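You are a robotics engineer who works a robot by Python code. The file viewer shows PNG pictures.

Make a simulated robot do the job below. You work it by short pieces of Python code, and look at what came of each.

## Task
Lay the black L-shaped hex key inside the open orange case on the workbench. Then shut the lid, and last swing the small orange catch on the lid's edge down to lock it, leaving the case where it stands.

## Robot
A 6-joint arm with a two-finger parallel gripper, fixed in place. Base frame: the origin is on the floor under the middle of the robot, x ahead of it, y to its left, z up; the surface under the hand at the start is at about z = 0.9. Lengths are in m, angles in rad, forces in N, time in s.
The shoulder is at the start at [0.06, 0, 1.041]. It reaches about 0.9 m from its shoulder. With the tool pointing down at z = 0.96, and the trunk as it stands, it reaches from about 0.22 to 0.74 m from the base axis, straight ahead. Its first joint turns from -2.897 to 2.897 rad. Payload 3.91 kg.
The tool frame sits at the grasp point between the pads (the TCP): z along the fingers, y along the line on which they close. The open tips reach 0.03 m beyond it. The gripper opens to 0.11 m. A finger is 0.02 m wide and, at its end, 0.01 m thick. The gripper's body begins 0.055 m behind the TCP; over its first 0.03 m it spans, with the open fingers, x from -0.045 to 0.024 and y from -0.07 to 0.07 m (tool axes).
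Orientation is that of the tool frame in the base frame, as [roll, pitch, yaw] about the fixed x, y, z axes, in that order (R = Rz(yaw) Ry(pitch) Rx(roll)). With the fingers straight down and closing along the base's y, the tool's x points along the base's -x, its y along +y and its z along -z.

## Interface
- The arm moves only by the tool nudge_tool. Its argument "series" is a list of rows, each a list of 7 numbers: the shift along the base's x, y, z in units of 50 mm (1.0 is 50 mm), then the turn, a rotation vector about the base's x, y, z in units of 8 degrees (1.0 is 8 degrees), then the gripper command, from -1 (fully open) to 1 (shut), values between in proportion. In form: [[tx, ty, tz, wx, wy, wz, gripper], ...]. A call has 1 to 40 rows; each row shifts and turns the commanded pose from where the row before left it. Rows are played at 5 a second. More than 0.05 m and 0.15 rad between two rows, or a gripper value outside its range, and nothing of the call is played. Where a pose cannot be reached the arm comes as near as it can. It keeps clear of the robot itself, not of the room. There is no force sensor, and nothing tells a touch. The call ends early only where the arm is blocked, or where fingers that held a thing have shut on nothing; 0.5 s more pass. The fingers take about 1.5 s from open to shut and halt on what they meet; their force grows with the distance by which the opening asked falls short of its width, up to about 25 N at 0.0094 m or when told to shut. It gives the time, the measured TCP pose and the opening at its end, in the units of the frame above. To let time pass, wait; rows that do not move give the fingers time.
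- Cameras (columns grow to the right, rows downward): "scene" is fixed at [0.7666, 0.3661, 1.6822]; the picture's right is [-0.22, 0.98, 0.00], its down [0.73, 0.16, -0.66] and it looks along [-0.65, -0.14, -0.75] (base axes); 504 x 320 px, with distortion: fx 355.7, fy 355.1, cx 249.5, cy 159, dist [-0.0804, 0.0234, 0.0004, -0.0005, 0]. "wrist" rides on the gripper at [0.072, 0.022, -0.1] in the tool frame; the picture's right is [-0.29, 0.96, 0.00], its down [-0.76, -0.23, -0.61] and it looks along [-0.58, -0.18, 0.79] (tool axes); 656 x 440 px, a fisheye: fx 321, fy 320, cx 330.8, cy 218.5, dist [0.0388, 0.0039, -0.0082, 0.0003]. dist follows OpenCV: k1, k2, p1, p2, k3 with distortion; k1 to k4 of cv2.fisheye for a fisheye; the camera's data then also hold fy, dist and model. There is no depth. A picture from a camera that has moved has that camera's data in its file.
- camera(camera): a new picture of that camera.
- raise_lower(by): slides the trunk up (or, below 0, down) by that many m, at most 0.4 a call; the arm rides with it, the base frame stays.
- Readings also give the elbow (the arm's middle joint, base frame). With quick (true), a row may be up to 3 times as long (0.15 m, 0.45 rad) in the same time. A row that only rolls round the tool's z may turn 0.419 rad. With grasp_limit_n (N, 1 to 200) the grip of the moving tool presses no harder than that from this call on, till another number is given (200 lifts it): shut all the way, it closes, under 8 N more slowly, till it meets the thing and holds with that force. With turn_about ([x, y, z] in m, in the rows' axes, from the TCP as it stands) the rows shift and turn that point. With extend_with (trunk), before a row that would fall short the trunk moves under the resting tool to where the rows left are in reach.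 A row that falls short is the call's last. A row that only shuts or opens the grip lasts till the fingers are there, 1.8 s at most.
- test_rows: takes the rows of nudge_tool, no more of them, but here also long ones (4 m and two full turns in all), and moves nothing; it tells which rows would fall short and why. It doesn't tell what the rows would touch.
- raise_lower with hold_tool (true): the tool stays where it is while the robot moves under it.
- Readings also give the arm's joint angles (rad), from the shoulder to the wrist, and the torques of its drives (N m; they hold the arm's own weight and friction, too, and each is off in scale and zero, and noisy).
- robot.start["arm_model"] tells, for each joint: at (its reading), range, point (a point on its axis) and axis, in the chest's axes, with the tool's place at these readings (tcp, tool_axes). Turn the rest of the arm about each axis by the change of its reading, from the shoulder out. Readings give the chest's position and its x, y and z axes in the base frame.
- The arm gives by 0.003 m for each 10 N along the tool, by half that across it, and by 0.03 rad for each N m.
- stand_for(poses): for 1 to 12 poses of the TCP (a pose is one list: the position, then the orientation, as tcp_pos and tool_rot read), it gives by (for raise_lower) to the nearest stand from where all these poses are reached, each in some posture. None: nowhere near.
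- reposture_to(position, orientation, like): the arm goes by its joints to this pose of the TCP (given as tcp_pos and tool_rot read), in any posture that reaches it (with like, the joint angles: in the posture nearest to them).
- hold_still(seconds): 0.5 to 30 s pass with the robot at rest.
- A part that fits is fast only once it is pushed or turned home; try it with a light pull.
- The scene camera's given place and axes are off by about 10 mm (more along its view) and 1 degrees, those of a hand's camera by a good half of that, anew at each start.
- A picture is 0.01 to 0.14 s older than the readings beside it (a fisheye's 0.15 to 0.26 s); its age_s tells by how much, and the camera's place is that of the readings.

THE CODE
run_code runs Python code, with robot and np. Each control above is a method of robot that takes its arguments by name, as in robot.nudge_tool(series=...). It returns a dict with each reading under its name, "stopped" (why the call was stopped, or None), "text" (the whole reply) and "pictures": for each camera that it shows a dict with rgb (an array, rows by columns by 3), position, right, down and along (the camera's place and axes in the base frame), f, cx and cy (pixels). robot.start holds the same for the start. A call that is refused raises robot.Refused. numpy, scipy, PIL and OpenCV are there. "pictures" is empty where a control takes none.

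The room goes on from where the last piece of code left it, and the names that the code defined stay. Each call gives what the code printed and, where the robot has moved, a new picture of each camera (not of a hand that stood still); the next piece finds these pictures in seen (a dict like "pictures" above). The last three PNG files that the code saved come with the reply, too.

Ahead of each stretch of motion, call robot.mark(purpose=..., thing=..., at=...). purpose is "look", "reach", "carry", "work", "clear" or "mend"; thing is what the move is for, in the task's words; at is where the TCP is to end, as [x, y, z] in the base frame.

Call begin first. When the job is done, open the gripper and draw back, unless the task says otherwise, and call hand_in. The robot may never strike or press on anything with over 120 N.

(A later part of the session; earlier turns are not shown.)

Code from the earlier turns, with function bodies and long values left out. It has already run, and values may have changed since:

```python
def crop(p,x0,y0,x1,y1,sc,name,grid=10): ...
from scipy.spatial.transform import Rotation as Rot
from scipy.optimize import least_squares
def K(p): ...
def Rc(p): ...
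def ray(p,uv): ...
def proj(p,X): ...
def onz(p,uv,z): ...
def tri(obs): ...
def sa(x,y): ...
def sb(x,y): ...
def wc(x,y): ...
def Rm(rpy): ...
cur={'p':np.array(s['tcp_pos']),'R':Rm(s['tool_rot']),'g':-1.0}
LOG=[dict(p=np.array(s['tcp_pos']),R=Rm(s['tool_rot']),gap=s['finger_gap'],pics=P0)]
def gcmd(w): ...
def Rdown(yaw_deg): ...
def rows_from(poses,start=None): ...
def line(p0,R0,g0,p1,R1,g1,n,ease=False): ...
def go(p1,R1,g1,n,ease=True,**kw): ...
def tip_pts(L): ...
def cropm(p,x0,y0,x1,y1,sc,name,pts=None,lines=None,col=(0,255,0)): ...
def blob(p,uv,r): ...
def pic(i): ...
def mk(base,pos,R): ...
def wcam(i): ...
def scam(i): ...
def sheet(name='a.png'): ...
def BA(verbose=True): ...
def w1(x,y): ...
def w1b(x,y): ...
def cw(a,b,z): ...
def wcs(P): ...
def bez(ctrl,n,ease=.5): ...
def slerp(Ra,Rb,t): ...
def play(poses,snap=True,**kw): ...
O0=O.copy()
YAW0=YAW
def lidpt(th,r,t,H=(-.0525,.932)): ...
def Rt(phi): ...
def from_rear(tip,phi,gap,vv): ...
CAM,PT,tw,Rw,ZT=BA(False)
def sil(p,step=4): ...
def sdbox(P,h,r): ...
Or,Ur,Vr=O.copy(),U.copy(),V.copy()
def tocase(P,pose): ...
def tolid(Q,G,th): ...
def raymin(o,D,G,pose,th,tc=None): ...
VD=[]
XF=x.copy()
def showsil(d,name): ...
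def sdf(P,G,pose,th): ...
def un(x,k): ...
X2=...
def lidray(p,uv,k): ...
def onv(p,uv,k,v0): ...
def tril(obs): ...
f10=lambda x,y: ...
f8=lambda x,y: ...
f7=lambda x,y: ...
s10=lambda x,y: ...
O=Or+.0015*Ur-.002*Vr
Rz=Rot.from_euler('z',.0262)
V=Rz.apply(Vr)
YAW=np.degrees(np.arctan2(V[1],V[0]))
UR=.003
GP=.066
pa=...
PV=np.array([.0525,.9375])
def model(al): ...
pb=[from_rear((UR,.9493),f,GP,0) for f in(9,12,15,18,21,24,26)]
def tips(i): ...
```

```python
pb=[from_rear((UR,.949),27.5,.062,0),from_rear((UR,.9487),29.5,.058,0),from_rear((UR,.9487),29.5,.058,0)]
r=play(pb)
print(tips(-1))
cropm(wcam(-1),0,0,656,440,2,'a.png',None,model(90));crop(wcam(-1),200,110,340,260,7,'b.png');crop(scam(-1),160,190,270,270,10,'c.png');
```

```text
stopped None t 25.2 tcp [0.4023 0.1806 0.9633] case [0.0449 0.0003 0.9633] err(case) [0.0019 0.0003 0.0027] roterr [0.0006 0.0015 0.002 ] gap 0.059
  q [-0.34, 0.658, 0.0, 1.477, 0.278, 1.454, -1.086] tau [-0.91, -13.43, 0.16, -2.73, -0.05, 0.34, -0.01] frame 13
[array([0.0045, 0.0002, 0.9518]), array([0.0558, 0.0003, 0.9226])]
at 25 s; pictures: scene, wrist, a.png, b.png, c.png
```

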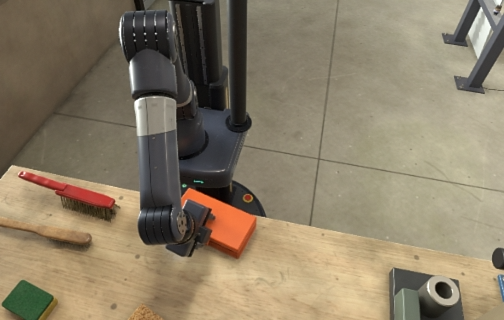

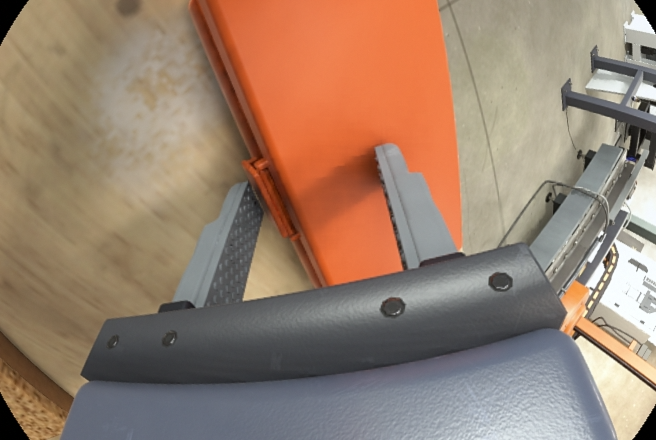

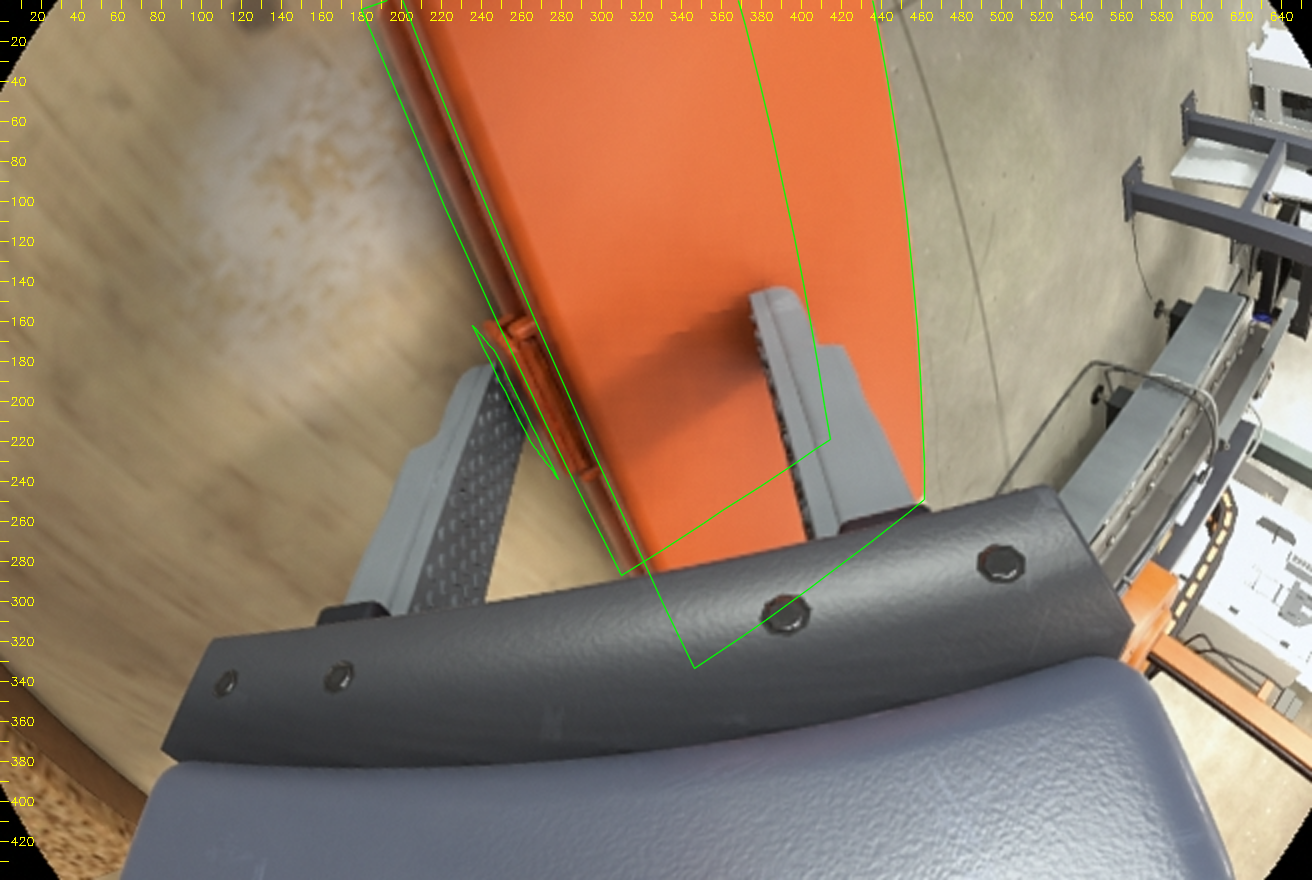

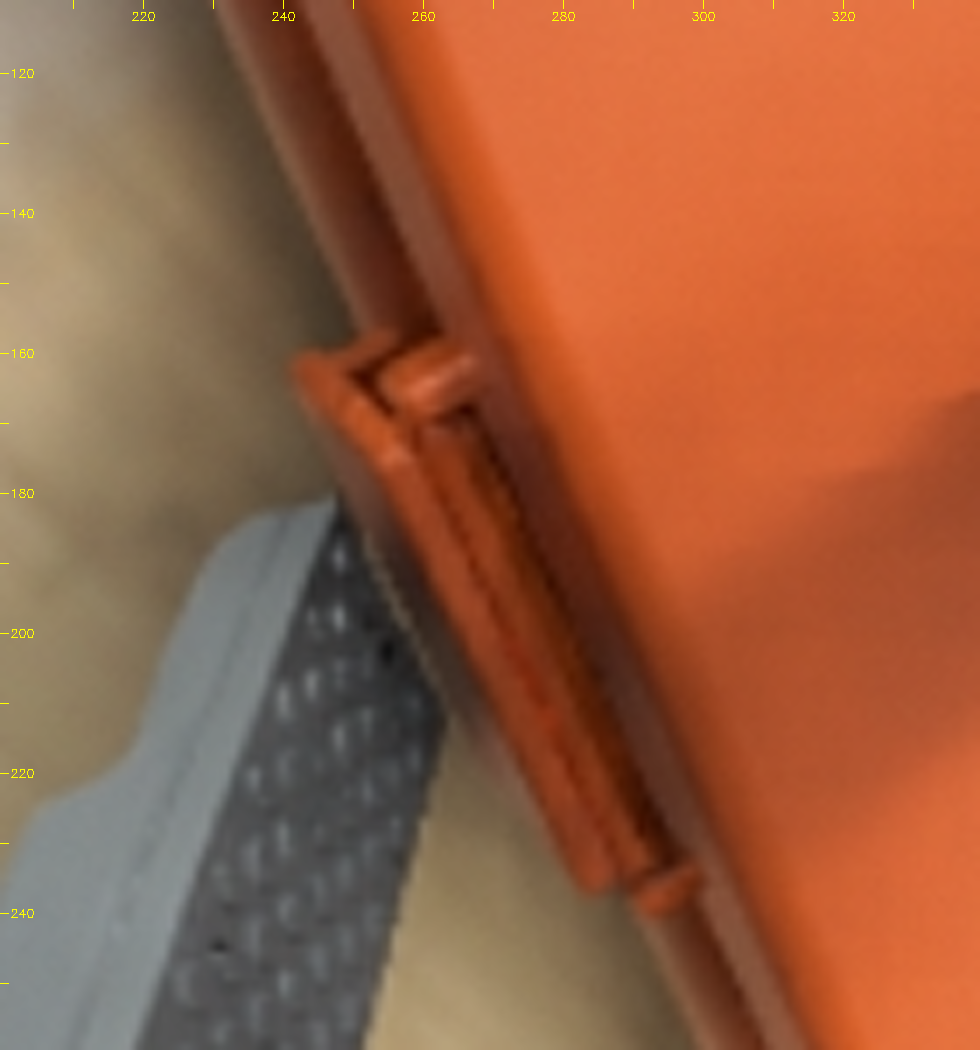

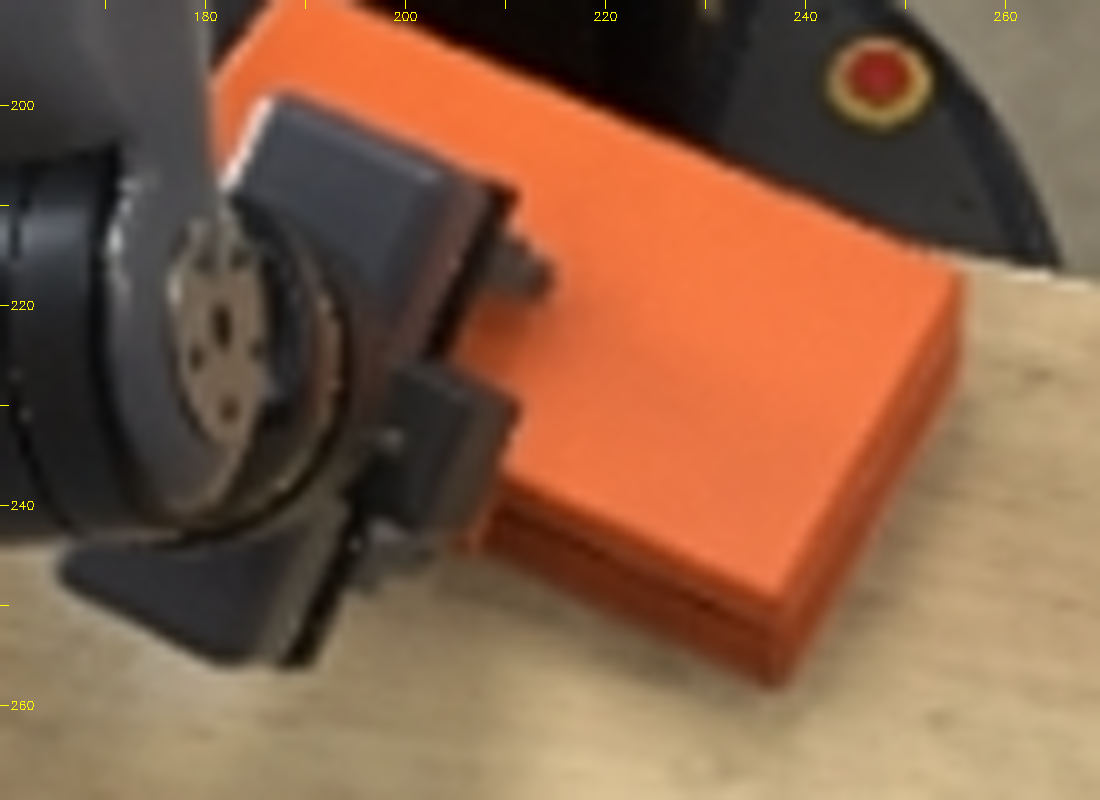

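```python
def onvv(p,uv,v0):
    o,d=ray(p,uv);a=wcs(o);b=wcs(o+d)-a;return a+b*(v0-a[1])/b[1]
fb=lambda x,y:(200+x/7-.5,110+y/7-.5)
for i,d in((12,dict(root=fb(430,450),tip=fb(243,400),hook=fb(352,340),lug=fb(450,355))),(13,dict(root=fb(382,466),tip=fb(291,368),hook=fb(385,327),lug=fb(430,378)))):
    w=wcam(i);Q={k:onvv(w,u,-.0215 if k=='lug' else -.018) for k,u in d.items()};dd=Q['tip']-Q['root']
    print(i,wcs(w['position']),Q,'angle',np.degrees(np.arctan2(-dd[2],dd[0])),np.linalg.norm(dd))
w=wcam(13)
print('wall foot',wcs(onz(w,fb(350,325),.902)),wcs(onz(w,fb(640,925),.902)),'seam',wcs(onz(w,fb(410,300),.932)))
print('knot',proj(w,PT['A']))
im=np.clip(w['rgb'].astype(float)*1.7,0,255).astype(np.uint8);crop(im,228,145,288,200,16,'a.png');
```

```text
12 [ 0.0669 -0.07    1.0643] {'root': array([ 0.0561, -0.018 ,  0.9459]), 'tip': array([ 0.0638, -0.018 ,  0.9247]), 'hook': array([ 0.0557, -0.018 ,  0.924 ]), 'lug': array([ 0.0524, -0.0215,  0.943 ])} angle 69.93140088829294 0.02264974650397489
13 [ 0.0705 -0.0703  1.0627] {'root': array([ 0.0555, -0.018 ,  0.9421]), 'tip': array([ 0.0555, -0.018 ,  0.9202]), 'hook': array([ 0.0488, -0.018 ,  0.9217]), 'lug': array([ 0.0508, -0.0215,  0.9421])} angle 89.9660751541726 0.02183419818716162
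wall foot [ 0.0481 -0.0122  0.902 ] [0.0477 0.0504 0.902 ] seam [ 0.0483 -0.0227  0.932 ]
knot [[126.4361   4.2813]]
at 25 s; pictures: a.png
```

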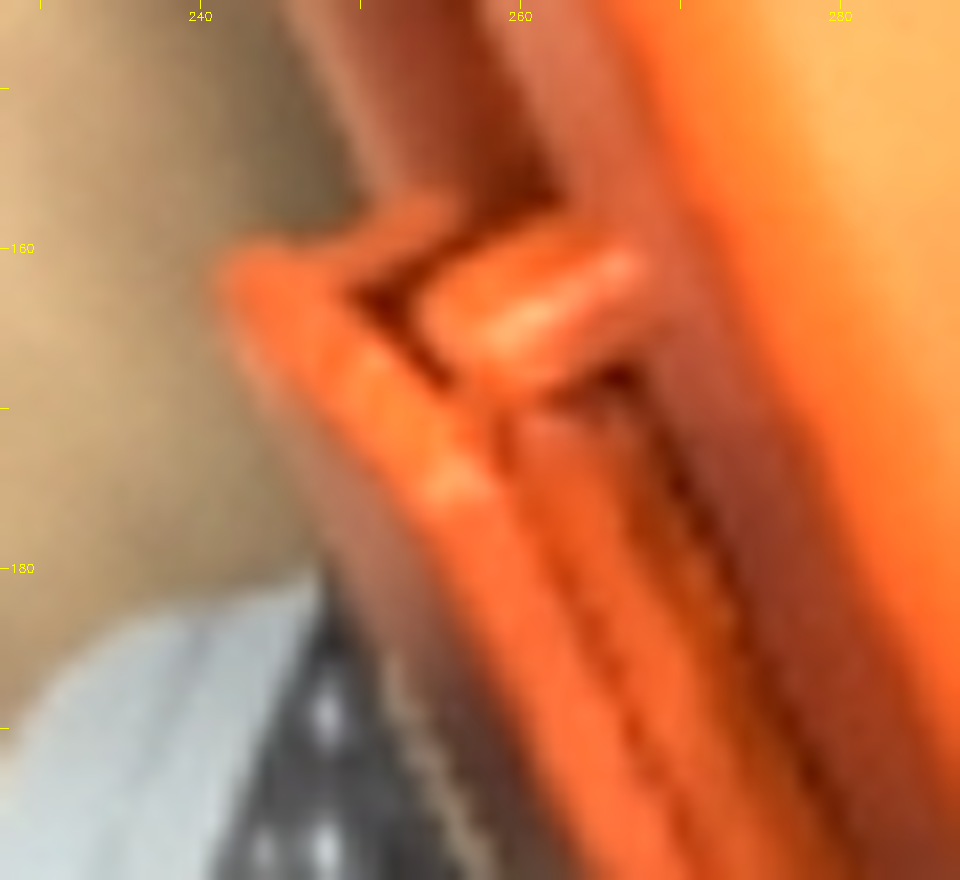

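```python
pa=[from_rear((UR+.003,.9535),29.5,.058,0),from_rear((UR+.008,.961),29.5,.058,0),from_rear((UR+.012,.978),29,.07,-.001)]
p1=cw(.095,-.03,1.09)
pa+=line(pa[-1][0],pa[-1][1],pa[-1][2],p1,Rt(15),-1.,6,True)
print(robot.test_rows(series=rows_from(pa))['text'])
robot.mark(purpose='clear',thing='orange case',at=[float(x) for x in p1])
r=play(pa)
w=wcam(-1);u=proj(w,cw(.055,0,.93))[0].astype(int)
cropm(w,0,0,656,440,2,'a.png',None,model(90));crop(np.clip(w['rgb']*1.4,0,255).astype(np.uint8),u[0]-35,u[1]-35,u[0]+35,u[1]+35,13,'b.png');crop(scam(-1),160,180,270,270,10,'c.png');
```

```text
every row is in reach
stopped None t 27.4 tcp [0.4441 0.14   1.0912] case [ 0.0953 -0.0291  1.0912] err(case) [0.0003 0.0009 0.0012] roterr [-0.0004 -0.0013  0.    ] gap 0.1097
  q [-0.281, 0.443, 0.0, 1.319, 0.131, 1.607, -1.056] tau [-0.04, -14.16, 0.27, -5.1, 0.0, 0.34, -0.14] frame 14
at 27 s; pictures: scene, wrist, a.png, b.png, c.png
```

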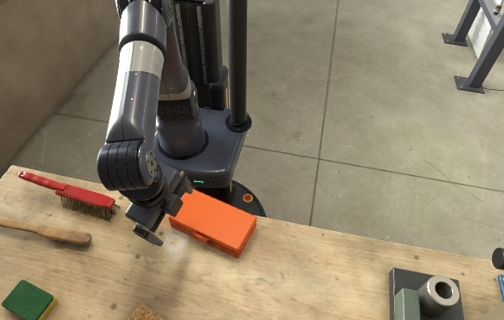

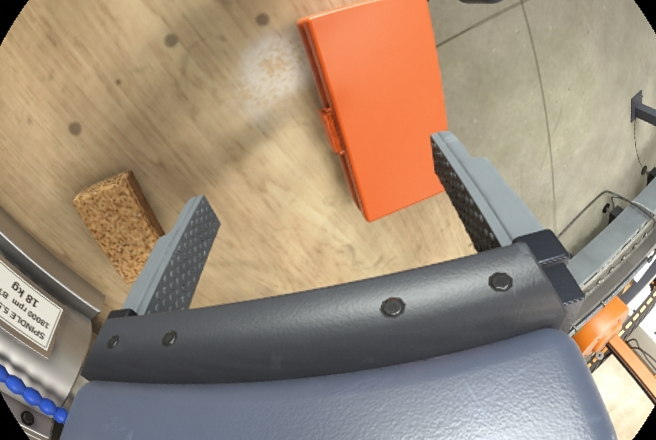

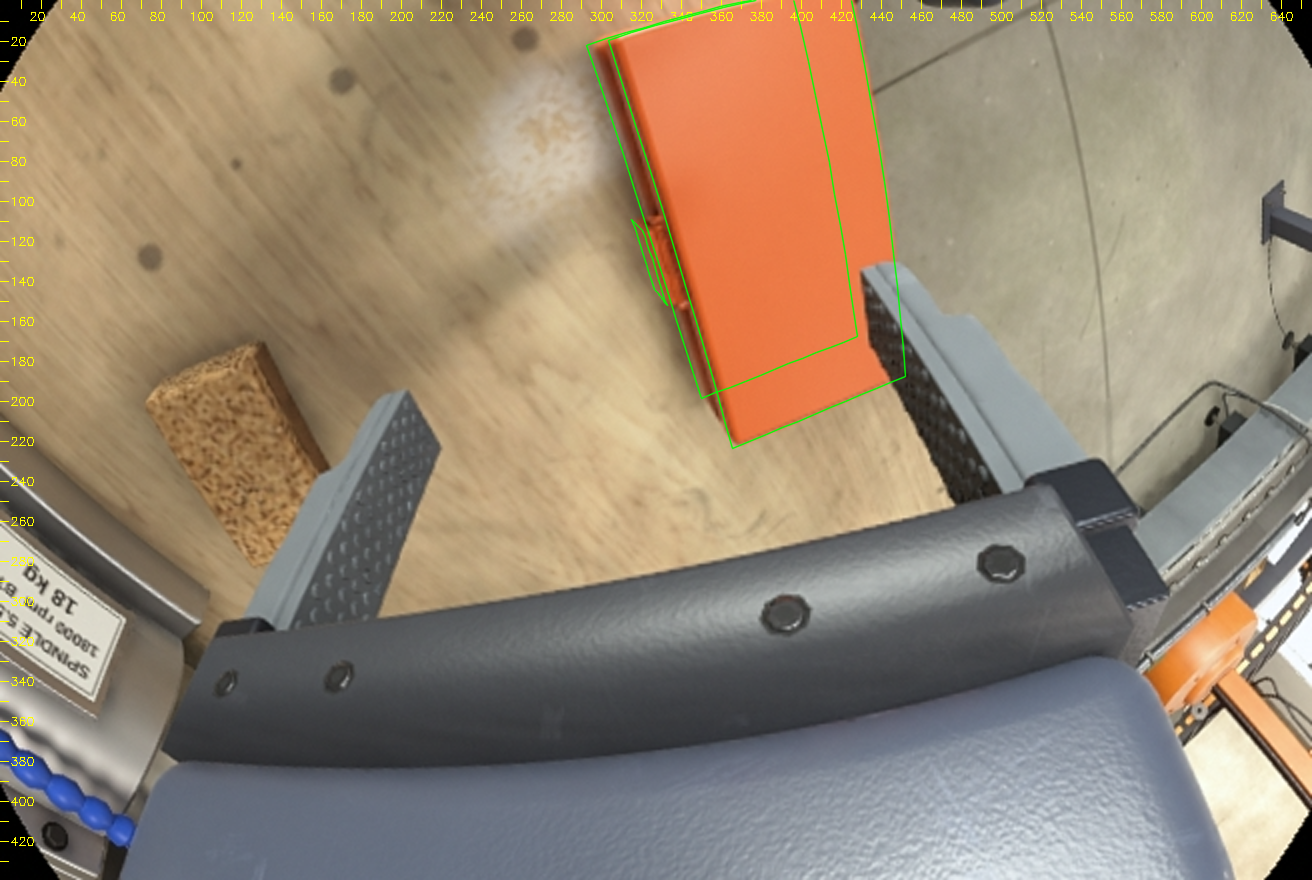

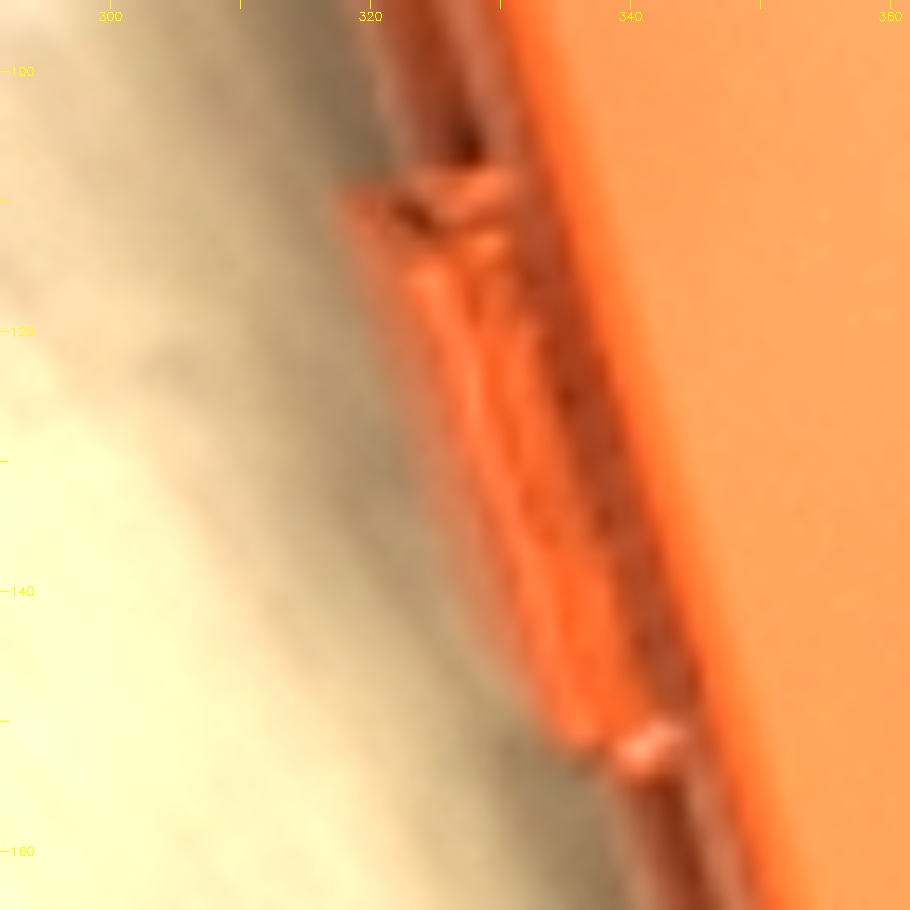

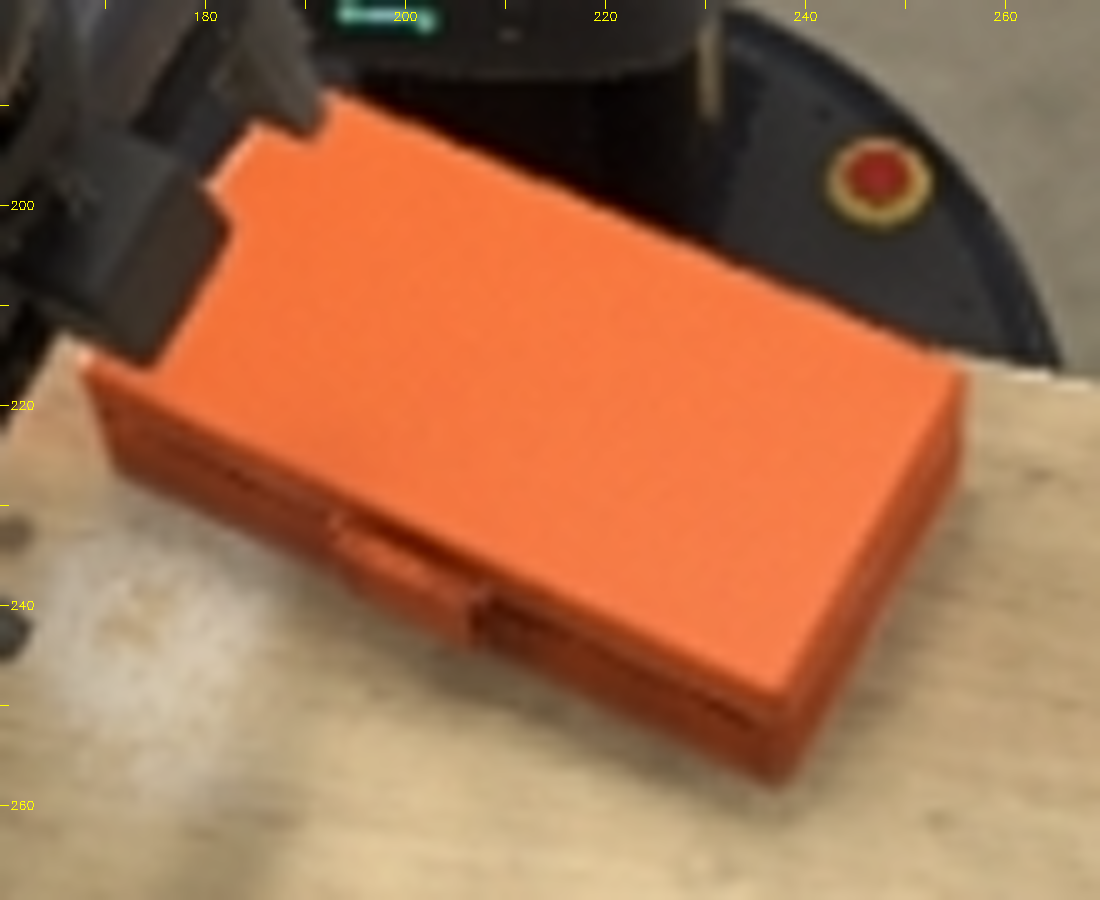

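Request:
hand_in()

```text
Handed in.
```

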